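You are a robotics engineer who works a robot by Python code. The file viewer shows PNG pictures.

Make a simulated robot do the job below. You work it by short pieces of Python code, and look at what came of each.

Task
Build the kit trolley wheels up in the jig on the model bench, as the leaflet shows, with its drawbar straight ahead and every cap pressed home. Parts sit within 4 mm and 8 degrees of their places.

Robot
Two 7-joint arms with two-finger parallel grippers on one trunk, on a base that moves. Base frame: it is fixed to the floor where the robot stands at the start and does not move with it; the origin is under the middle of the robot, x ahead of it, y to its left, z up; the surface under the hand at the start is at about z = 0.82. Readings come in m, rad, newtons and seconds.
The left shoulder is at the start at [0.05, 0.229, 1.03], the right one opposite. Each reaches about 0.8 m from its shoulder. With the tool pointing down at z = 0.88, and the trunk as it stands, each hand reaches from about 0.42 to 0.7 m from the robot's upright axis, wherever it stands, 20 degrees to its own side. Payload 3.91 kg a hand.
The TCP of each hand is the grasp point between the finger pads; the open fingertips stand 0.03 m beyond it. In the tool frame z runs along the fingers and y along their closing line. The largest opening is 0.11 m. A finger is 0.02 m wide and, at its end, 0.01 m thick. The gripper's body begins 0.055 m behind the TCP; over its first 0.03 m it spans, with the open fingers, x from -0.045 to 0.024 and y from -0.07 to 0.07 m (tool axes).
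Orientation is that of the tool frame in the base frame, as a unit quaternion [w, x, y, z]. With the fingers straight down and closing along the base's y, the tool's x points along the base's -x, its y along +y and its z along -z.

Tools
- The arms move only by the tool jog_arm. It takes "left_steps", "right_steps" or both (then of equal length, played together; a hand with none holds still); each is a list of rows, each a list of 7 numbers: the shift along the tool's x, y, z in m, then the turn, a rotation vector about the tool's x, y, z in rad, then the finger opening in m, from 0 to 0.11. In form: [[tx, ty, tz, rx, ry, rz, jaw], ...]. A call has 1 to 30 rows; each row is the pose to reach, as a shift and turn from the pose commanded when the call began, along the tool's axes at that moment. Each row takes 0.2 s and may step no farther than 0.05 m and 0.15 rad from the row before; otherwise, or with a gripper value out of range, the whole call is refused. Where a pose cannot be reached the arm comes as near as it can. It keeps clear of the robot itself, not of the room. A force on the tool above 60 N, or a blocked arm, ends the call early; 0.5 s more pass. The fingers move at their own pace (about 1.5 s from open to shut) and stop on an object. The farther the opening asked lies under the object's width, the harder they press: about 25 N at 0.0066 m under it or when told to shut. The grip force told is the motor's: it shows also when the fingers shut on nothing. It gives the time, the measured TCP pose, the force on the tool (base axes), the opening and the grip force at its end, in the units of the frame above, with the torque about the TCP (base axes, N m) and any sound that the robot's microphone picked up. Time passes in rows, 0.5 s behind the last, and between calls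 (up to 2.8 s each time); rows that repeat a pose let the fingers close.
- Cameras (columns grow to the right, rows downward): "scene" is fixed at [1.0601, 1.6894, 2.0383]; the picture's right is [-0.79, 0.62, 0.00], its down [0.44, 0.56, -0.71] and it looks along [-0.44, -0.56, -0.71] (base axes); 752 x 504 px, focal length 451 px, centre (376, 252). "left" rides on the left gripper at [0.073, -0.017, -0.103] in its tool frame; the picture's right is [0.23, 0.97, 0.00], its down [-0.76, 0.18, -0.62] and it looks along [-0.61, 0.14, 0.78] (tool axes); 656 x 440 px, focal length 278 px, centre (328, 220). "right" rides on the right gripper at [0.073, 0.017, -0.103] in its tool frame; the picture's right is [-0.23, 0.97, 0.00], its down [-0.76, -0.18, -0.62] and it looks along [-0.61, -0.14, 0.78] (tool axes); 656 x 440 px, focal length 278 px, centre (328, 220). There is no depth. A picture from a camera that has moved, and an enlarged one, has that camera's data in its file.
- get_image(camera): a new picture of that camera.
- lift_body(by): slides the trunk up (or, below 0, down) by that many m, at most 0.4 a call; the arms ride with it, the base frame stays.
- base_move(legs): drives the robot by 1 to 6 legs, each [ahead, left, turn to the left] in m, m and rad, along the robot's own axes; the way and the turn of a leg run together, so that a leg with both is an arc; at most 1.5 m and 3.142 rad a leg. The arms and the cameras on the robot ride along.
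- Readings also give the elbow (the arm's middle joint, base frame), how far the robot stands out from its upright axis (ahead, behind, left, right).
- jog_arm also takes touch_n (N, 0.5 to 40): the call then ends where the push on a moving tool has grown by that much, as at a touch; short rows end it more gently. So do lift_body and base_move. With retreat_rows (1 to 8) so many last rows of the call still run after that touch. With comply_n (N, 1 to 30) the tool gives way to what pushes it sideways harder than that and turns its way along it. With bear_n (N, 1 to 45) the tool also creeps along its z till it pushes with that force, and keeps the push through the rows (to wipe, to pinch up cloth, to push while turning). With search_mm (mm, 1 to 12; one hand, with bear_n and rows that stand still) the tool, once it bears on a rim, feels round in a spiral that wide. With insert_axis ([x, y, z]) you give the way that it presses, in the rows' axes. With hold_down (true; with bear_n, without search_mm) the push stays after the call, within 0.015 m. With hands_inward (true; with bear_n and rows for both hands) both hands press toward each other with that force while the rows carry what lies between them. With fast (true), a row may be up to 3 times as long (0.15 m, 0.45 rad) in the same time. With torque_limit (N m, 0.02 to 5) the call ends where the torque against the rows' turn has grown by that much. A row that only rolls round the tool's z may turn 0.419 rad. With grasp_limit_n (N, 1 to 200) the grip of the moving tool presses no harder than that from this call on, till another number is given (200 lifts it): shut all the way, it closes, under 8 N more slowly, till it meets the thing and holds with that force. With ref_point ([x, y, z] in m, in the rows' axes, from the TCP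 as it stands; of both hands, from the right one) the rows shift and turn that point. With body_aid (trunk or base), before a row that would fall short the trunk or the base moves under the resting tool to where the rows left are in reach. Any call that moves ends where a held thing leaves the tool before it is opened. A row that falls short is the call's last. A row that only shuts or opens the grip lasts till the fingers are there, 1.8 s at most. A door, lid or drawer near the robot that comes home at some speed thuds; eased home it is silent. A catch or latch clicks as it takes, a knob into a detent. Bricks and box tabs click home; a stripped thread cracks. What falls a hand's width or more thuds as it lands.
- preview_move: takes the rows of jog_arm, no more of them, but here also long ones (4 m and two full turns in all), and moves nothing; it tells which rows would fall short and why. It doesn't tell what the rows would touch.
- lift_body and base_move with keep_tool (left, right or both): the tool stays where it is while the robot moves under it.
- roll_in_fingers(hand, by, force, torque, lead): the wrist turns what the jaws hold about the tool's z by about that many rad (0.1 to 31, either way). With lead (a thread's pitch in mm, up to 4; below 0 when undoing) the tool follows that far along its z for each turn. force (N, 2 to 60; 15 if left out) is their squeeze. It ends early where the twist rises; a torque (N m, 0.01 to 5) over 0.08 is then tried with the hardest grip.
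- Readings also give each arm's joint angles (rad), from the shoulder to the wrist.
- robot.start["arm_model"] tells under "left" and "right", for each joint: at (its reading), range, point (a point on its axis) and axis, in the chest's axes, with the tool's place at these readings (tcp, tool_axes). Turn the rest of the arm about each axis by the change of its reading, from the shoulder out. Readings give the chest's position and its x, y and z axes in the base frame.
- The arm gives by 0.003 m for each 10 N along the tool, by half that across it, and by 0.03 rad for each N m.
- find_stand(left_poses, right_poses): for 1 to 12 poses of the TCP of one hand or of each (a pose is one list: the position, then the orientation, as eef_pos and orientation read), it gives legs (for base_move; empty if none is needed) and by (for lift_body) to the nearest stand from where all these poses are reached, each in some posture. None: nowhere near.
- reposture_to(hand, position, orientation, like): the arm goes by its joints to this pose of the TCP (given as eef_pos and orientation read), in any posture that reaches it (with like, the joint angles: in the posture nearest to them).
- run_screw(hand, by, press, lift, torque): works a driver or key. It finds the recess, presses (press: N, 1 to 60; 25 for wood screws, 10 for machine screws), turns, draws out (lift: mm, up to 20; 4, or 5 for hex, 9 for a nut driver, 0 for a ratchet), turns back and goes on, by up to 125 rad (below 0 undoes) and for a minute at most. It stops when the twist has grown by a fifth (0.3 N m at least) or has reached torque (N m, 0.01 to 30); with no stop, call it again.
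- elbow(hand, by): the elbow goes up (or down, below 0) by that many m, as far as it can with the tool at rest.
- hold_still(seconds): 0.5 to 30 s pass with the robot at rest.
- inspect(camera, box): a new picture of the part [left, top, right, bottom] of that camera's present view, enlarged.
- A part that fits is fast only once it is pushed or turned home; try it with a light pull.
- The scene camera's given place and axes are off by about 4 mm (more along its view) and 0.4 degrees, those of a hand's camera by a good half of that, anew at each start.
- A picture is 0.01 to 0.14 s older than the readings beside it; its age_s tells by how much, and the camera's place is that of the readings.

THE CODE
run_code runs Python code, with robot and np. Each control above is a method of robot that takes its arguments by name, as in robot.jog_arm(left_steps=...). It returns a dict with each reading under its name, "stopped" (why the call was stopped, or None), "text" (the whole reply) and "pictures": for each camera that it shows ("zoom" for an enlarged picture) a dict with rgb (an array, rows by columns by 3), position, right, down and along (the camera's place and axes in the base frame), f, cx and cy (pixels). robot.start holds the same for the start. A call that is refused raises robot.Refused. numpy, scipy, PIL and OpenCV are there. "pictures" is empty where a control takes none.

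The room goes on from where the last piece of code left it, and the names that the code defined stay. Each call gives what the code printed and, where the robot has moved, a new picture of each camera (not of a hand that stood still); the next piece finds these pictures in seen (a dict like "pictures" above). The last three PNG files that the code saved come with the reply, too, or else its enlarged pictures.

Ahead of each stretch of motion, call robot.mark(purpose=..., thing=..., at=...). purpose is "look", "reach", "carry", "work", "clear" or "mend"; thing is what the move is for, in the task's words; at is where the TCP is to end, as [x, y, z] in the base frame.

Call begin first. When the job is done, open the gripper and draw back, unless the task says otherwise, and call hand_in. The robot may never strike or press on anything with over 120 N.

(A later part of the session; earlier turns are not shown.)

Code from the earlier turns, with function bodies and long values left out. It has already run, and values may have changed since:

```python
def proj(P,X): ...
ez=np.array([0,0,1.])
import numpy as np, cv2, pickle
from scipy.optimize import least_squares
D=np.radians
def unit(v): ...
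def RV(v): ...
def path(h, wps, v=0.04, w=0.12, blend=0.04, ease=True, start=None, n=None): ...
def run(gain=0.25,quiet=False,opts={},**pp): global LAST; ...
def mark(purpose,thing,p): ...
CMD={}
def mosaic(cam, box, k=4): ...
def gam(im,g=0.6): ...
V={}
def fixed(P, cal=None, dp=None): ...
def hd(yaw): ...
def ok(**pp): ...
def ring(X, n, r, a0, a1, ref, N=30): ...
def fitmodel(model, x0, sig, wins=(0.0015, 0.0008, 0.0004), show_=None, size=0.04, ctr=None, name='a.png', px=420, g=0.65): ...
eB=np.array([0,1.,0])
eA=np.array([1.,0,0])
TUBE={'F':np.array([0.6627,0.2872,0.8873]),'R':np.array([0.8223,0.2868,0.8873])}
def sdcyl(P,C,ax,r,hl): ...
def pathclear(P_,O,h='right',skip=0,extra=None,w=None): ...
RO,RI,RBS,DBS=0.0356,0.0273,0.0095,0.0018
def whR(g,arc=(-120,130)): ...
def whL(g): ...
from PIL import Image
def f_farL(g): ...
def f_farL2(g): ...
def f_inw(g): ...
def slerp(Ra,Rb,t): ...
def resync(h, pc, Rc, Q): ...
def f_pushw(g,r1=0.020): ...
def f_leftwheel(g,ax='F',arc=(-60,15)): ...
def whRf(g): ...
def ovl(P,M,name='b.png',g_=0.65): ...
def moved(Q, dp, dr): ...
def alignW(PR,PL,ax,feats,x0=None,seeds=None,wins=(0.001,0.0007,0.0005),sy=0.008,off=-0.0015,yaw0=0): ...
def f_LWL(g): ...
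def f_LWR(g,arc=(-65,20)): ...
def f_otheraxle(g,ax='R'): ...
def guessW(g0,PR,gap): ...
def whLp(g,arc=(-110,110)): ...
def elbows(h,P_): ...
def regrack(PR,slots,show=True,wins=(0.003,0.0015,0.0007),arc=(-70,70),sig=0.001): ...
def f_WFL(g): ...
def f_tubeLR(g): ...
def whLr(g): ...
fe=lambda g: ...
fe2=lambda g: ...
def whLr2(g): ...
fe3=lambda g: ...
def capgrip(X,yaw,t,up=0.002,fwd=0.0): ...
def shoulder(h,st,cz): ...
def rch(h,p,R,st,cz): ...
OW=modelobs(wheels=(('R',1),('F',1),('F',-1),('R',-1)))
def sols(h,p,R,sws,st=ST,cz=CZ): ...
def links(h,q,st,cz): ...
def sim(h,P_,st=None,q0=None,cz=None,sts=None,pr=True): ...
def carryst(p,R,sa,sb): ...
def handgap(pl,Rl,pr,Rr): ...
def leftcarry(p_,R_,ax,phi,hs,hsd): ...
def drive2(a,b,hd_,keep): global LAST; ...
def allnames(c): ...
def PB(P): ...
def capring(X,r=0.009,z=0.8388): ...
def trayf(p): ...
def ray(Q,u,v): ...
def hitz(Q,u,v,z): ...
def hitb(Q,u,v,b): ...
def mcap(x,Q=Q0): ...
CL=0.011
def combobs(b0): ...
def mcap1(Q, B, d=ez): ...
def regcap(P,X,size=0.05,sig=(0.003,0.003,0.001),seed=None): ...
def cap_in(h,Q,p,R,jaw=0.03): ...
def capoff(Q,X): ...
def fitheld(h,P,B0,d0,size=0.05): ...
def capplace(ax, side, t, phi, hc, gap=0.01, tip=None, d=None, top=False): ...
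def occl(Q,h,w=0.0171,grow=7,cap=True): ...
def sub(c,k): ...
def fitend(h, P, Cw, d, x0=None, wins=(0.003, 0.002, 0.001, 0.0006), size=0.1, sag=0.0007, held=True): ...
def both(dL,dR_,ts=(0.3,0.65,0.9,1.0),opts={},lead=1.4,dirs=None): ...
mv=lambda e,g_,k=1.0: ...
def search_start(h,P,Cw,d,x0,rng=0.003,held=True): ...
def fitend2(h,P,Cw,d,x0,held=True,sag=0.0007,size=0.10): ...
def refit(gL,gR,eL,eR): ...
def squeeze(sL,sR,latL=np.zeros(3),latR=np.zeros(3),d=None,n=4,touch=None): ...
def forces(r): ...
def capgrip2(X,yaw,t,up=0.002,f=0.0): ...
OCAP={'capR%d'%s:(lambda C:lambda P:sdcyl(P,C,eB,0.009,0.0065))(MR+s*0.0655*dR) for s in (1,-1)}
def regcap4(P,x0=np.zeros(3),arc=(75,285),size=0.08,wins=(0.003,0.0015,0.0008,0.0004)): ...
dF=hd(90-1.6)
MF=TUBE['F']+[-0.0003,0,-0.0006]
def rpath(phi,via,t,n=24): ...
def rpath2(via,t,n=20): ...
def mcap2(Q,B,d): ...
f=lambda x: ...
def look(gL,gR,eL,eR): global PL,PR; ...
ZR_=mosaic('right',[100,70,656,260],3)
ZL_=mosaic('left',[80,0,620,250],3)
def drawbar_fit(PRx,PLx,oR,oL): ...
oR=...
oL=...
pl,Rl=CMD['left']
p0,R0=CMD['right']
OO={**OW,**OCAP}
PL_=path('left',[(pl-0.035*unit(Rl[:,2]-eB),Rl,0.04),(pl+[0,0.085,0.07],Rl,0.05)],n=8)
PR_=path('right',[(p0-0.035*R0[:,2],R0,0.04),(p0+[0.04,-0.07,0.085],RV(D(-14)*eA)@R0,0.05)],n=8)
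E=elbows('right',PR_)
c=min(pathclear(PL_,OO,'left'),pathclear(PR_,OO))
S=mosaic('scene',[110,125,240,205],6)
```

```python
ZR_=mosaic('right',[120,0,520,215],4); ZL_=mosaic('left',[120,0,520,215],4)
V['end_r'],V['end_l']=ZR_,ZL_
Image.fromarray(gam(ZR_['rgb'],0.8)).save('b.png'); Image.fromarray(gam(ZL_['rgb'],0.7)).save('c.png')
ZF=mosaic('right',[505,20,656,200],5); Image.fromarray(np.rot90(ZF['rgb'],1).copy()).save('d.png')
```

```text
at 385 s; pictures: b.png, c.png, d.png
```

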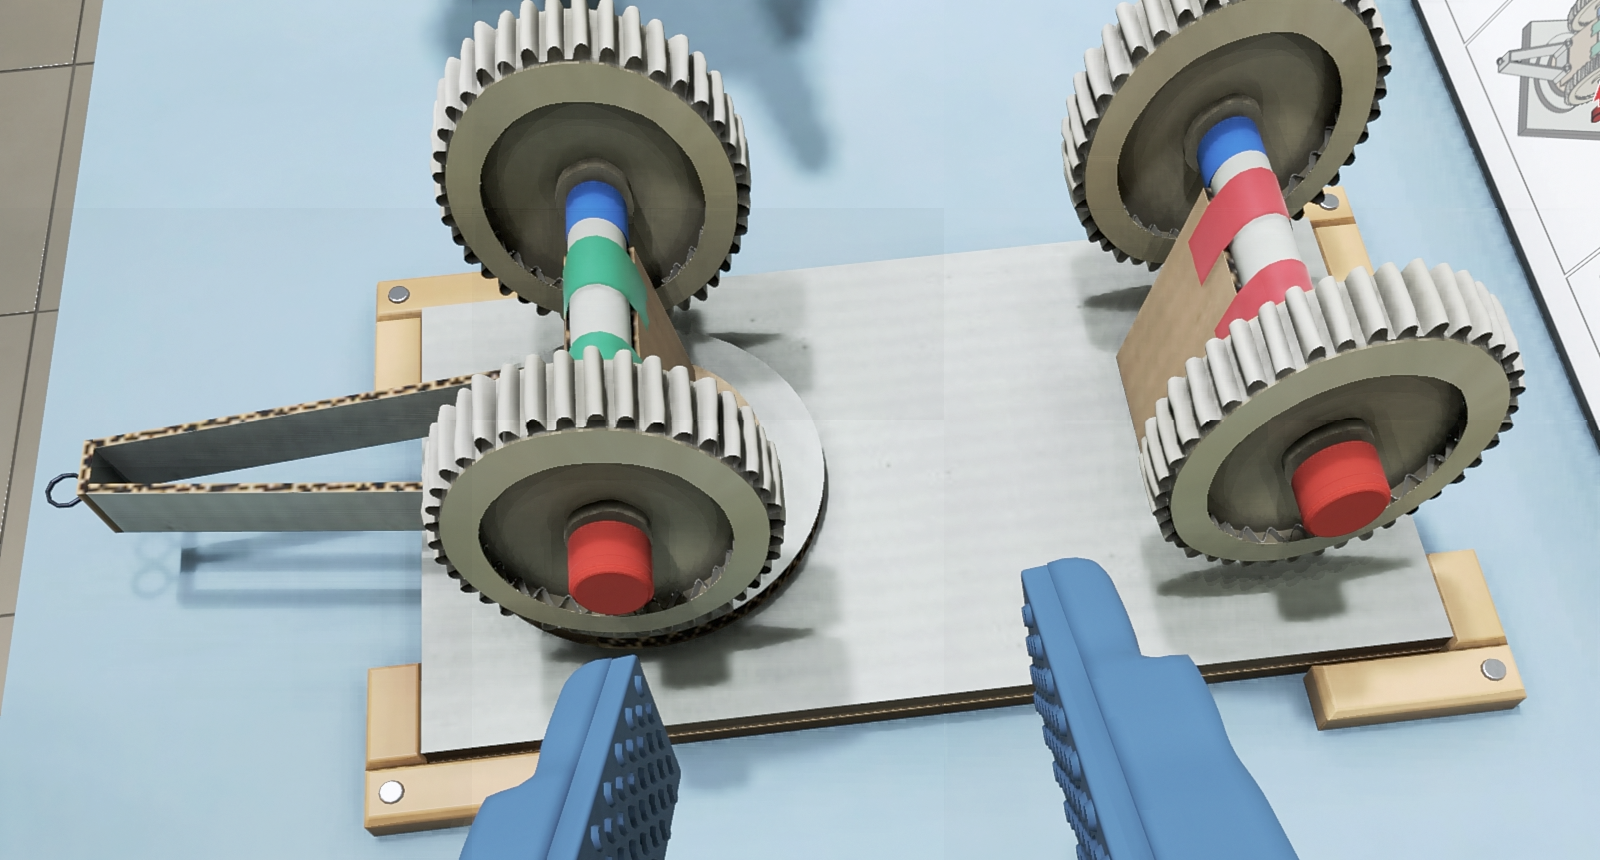

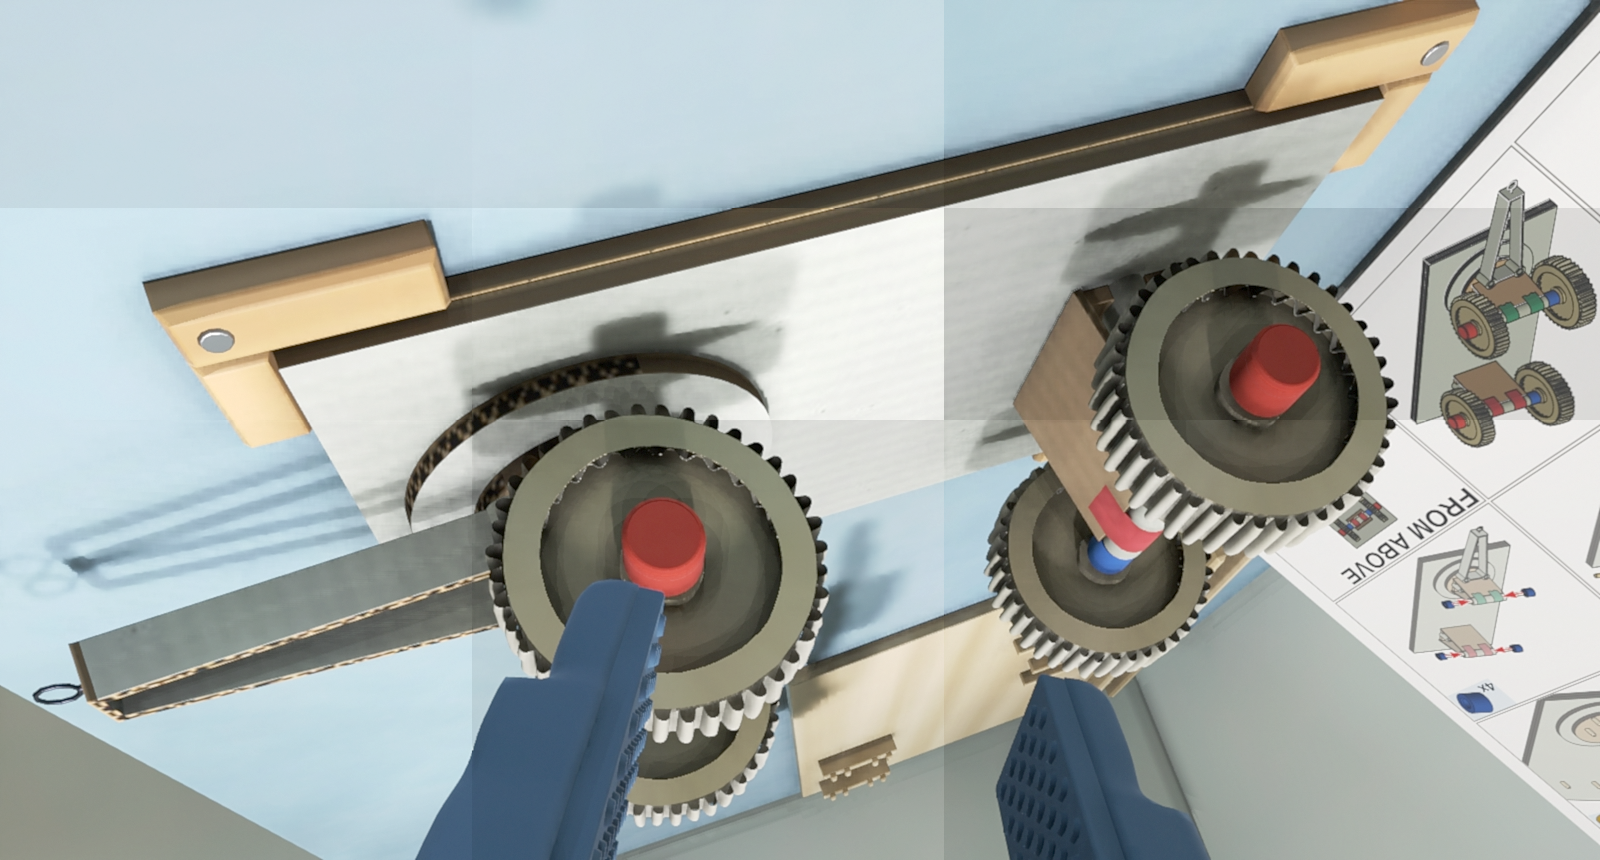

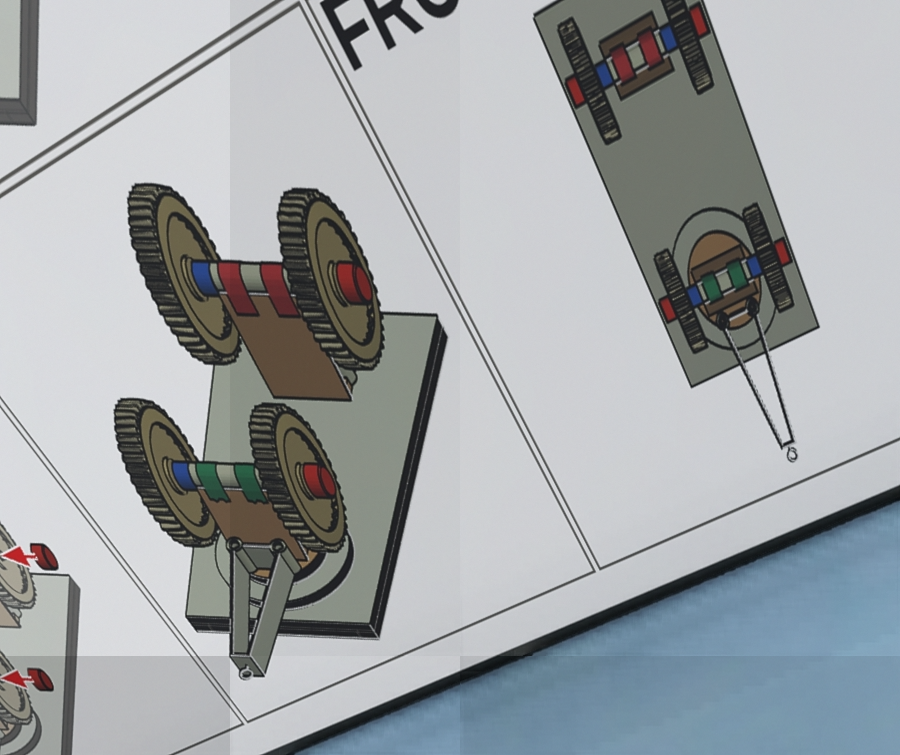

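```python
oR=[('FR',(421,753)),('FL',(421,308)),('RR',(1452,637)),(('FL','RL'),(800,270)),(('FL','RL'),(1060,244)),('eye',(63,490)),('ntr',(79,492)),('ntl',(82,440)),('nbr',(120,532))]
oL=[('FL',(279,369)),('RL',(1387,98)),(('FL','FR'),(370,527)),(('FR','RR'),(850,509)),(('FR','RR'),(1020,460)),('eye',(57,693)),('nbl',(69,644)),('ntl',(86,704)),('ntr',(118,721))]
xd=drawbar_fit(ZR_,ZL_,oR,oL)
QRe=moved(fixed(ZR_),xd[0:3],xd[3:6]); QLe=moved(fixed(ZL_),xd[6:9],xd[9:12]); mid=xd[13]
for ax,d in (('F',hd(88.9)),('R',eB)):
    T=np.r_[TUBE[ax][0],mid,TUBE[ax][2]]
    def model(x):
        M=[]; c=T+[x[0],0,x[1]]
        for Q,s,w_,k in ((QRe,-1,x[2],x[4]),(QLe,1,x[3],x[5])):
            C=c+s*w_*d-[0,0,0.0007]; arc=(-100,100) if s<0 else (70,290)
            M+=[(Q,ring(C,d,RI,*arc,ez,40),{}),(Q,ring(C,d,RO,*arc,ez,40),{})]
            B=c+s*k*d; v=Q['position']-B; w=unit(v-(v@d)*d); M+=[(Q,ring(B+s*(CL-0.0003)*d,d,0.009,110,250,w,20),{})]
        C=c+x[6]*d-[0,0,0.0007]; M+=[(QRe,ring(C,d,RI,-90,90,ez,30),{}),(QRe,ring(C,d,RO,-90,90,ez,30),{})]
        return M
    x=fitmodel(model,np.array([0,-0.0006,0.059,0.059,0.060,0.060,0.041]),[0.002,0.001,0.002,0.002,0.002,0.002,0.002],wins=(0.002,0.0012,0.0006))
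    print(ax,'wheel outer faces R/L %.1f %.1f, caps open ends R/L %.1f %.1f, left wheel inner %.1f'%tuple(x[2:7]*1000))
    if ax=='F': Ms=model(x)
    else: Ms+=model(x)
ovl(QRe,Ms,'b.png'); ovl(QLe,Ms,'c.png')
```

```text
[  -0.4   -0.4   -0.4   -0.9   -1.3   -0.2    0.4    0.3   -0.3    1.9    0.7    0.6  737.1  288.4    1.   273.3  149.7  831.9 -213.3    2.7   15.9  860.3
  843.9    9.3]
res [-0.1  0.2  0.6  0.3 -0.1 -0.   0.1  0.4  1.6  0.5 -1.3 -0.5  1.5  0.5 -2.2 -0.4 -0.3  0.2  0.2  0.3 -0.  -0.2  0.7 -1.2  1.  -0.7 -1.   1.4 -0.6  0.8  0.4]
nose off the middle line 2.7 +- 0.3 mm (left +), arm 0.139, angle -1.13 deg; plate yaw 0.06
  fit [-0.0003 -0.0004  0.0588  0.0568  0.0597  0.0584  0.041 ] sd*1e3 [0.03 0.11 0.12 0.2  0.1  0.23 0.18] res [0.08 0.3  0.11 0.31 0.27 0.18 0.15 0.24]
F wheel outer faces R/L 58.8 56.8, caps open ends R/L 59.7 58.4, left wheel inner 41.0
  fit [ 0.0005 -0.0005  0.058   0.0566  0.0597  0.0582  0.042 ] sd*1e3 [0.11 0.12 0.13 0.17 0.11 0.16 0.22] res [0.08 0.28 0.11 0.18 0.19 0.09 0.17 0.3 ]
R wheel outer faces R/L 58.0 56.6, caps open ends R/L 59.7 58.2, left wheel inner 42.0
at 385 s; pictures: b.png, c.png
```

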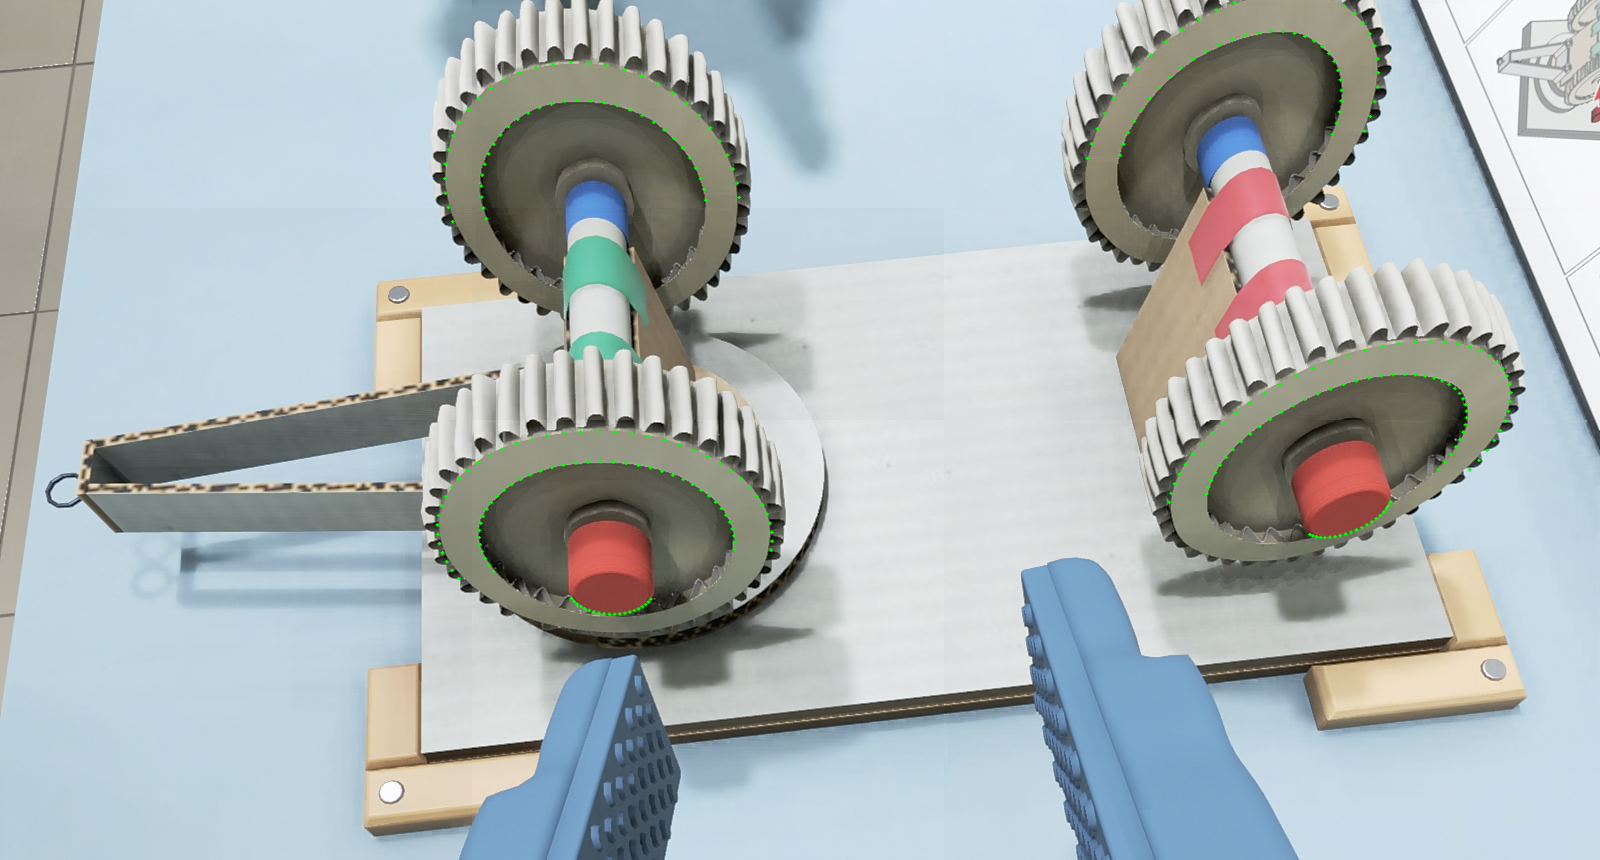

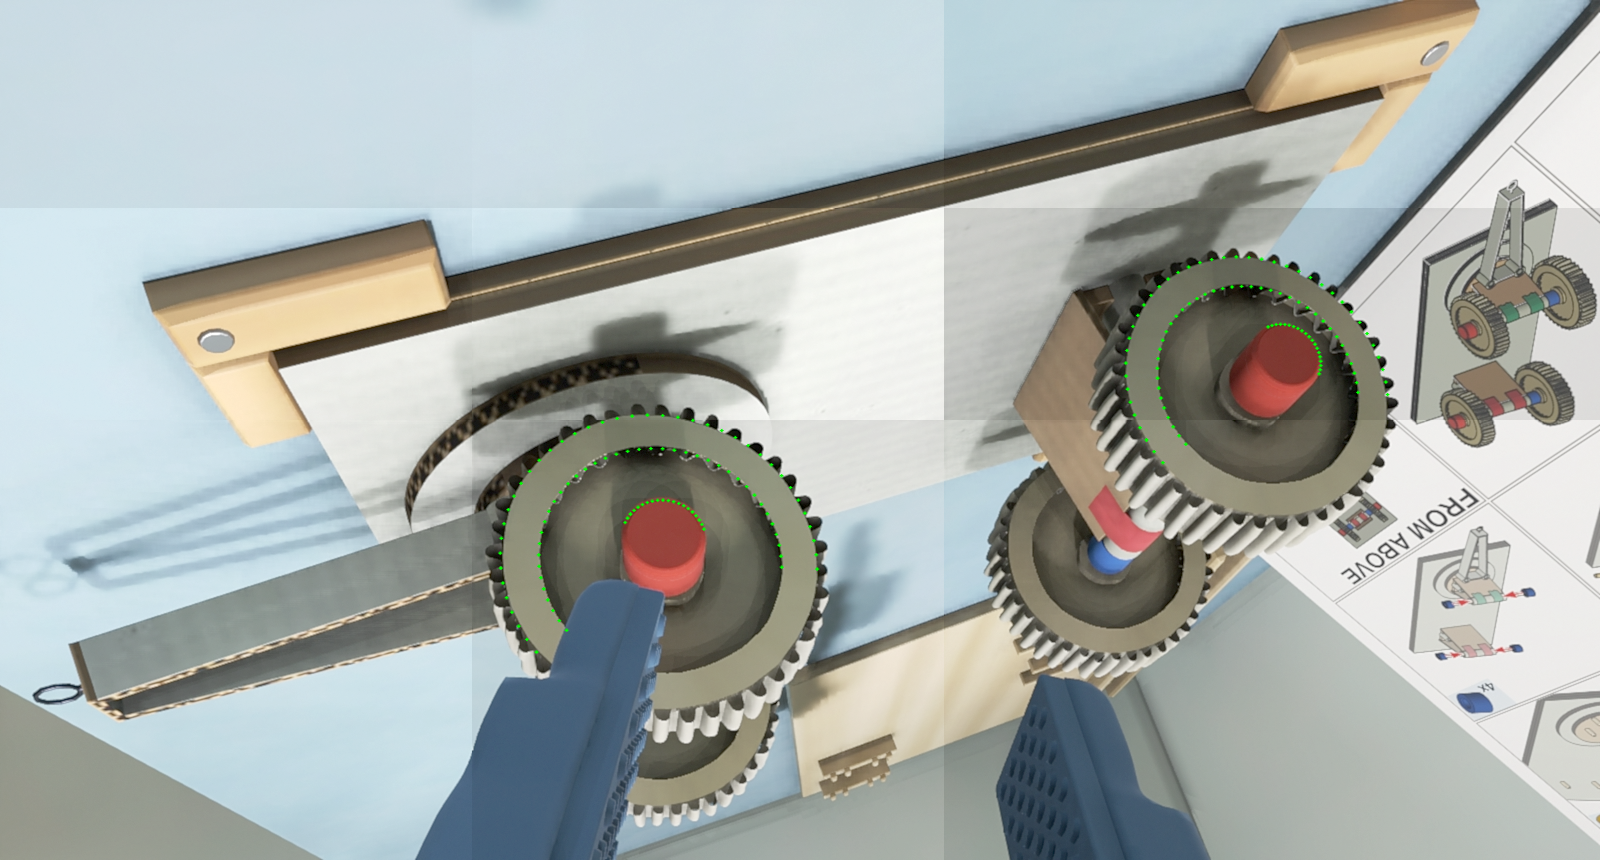

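Request:
hand_in()

```text
Handed in.
```

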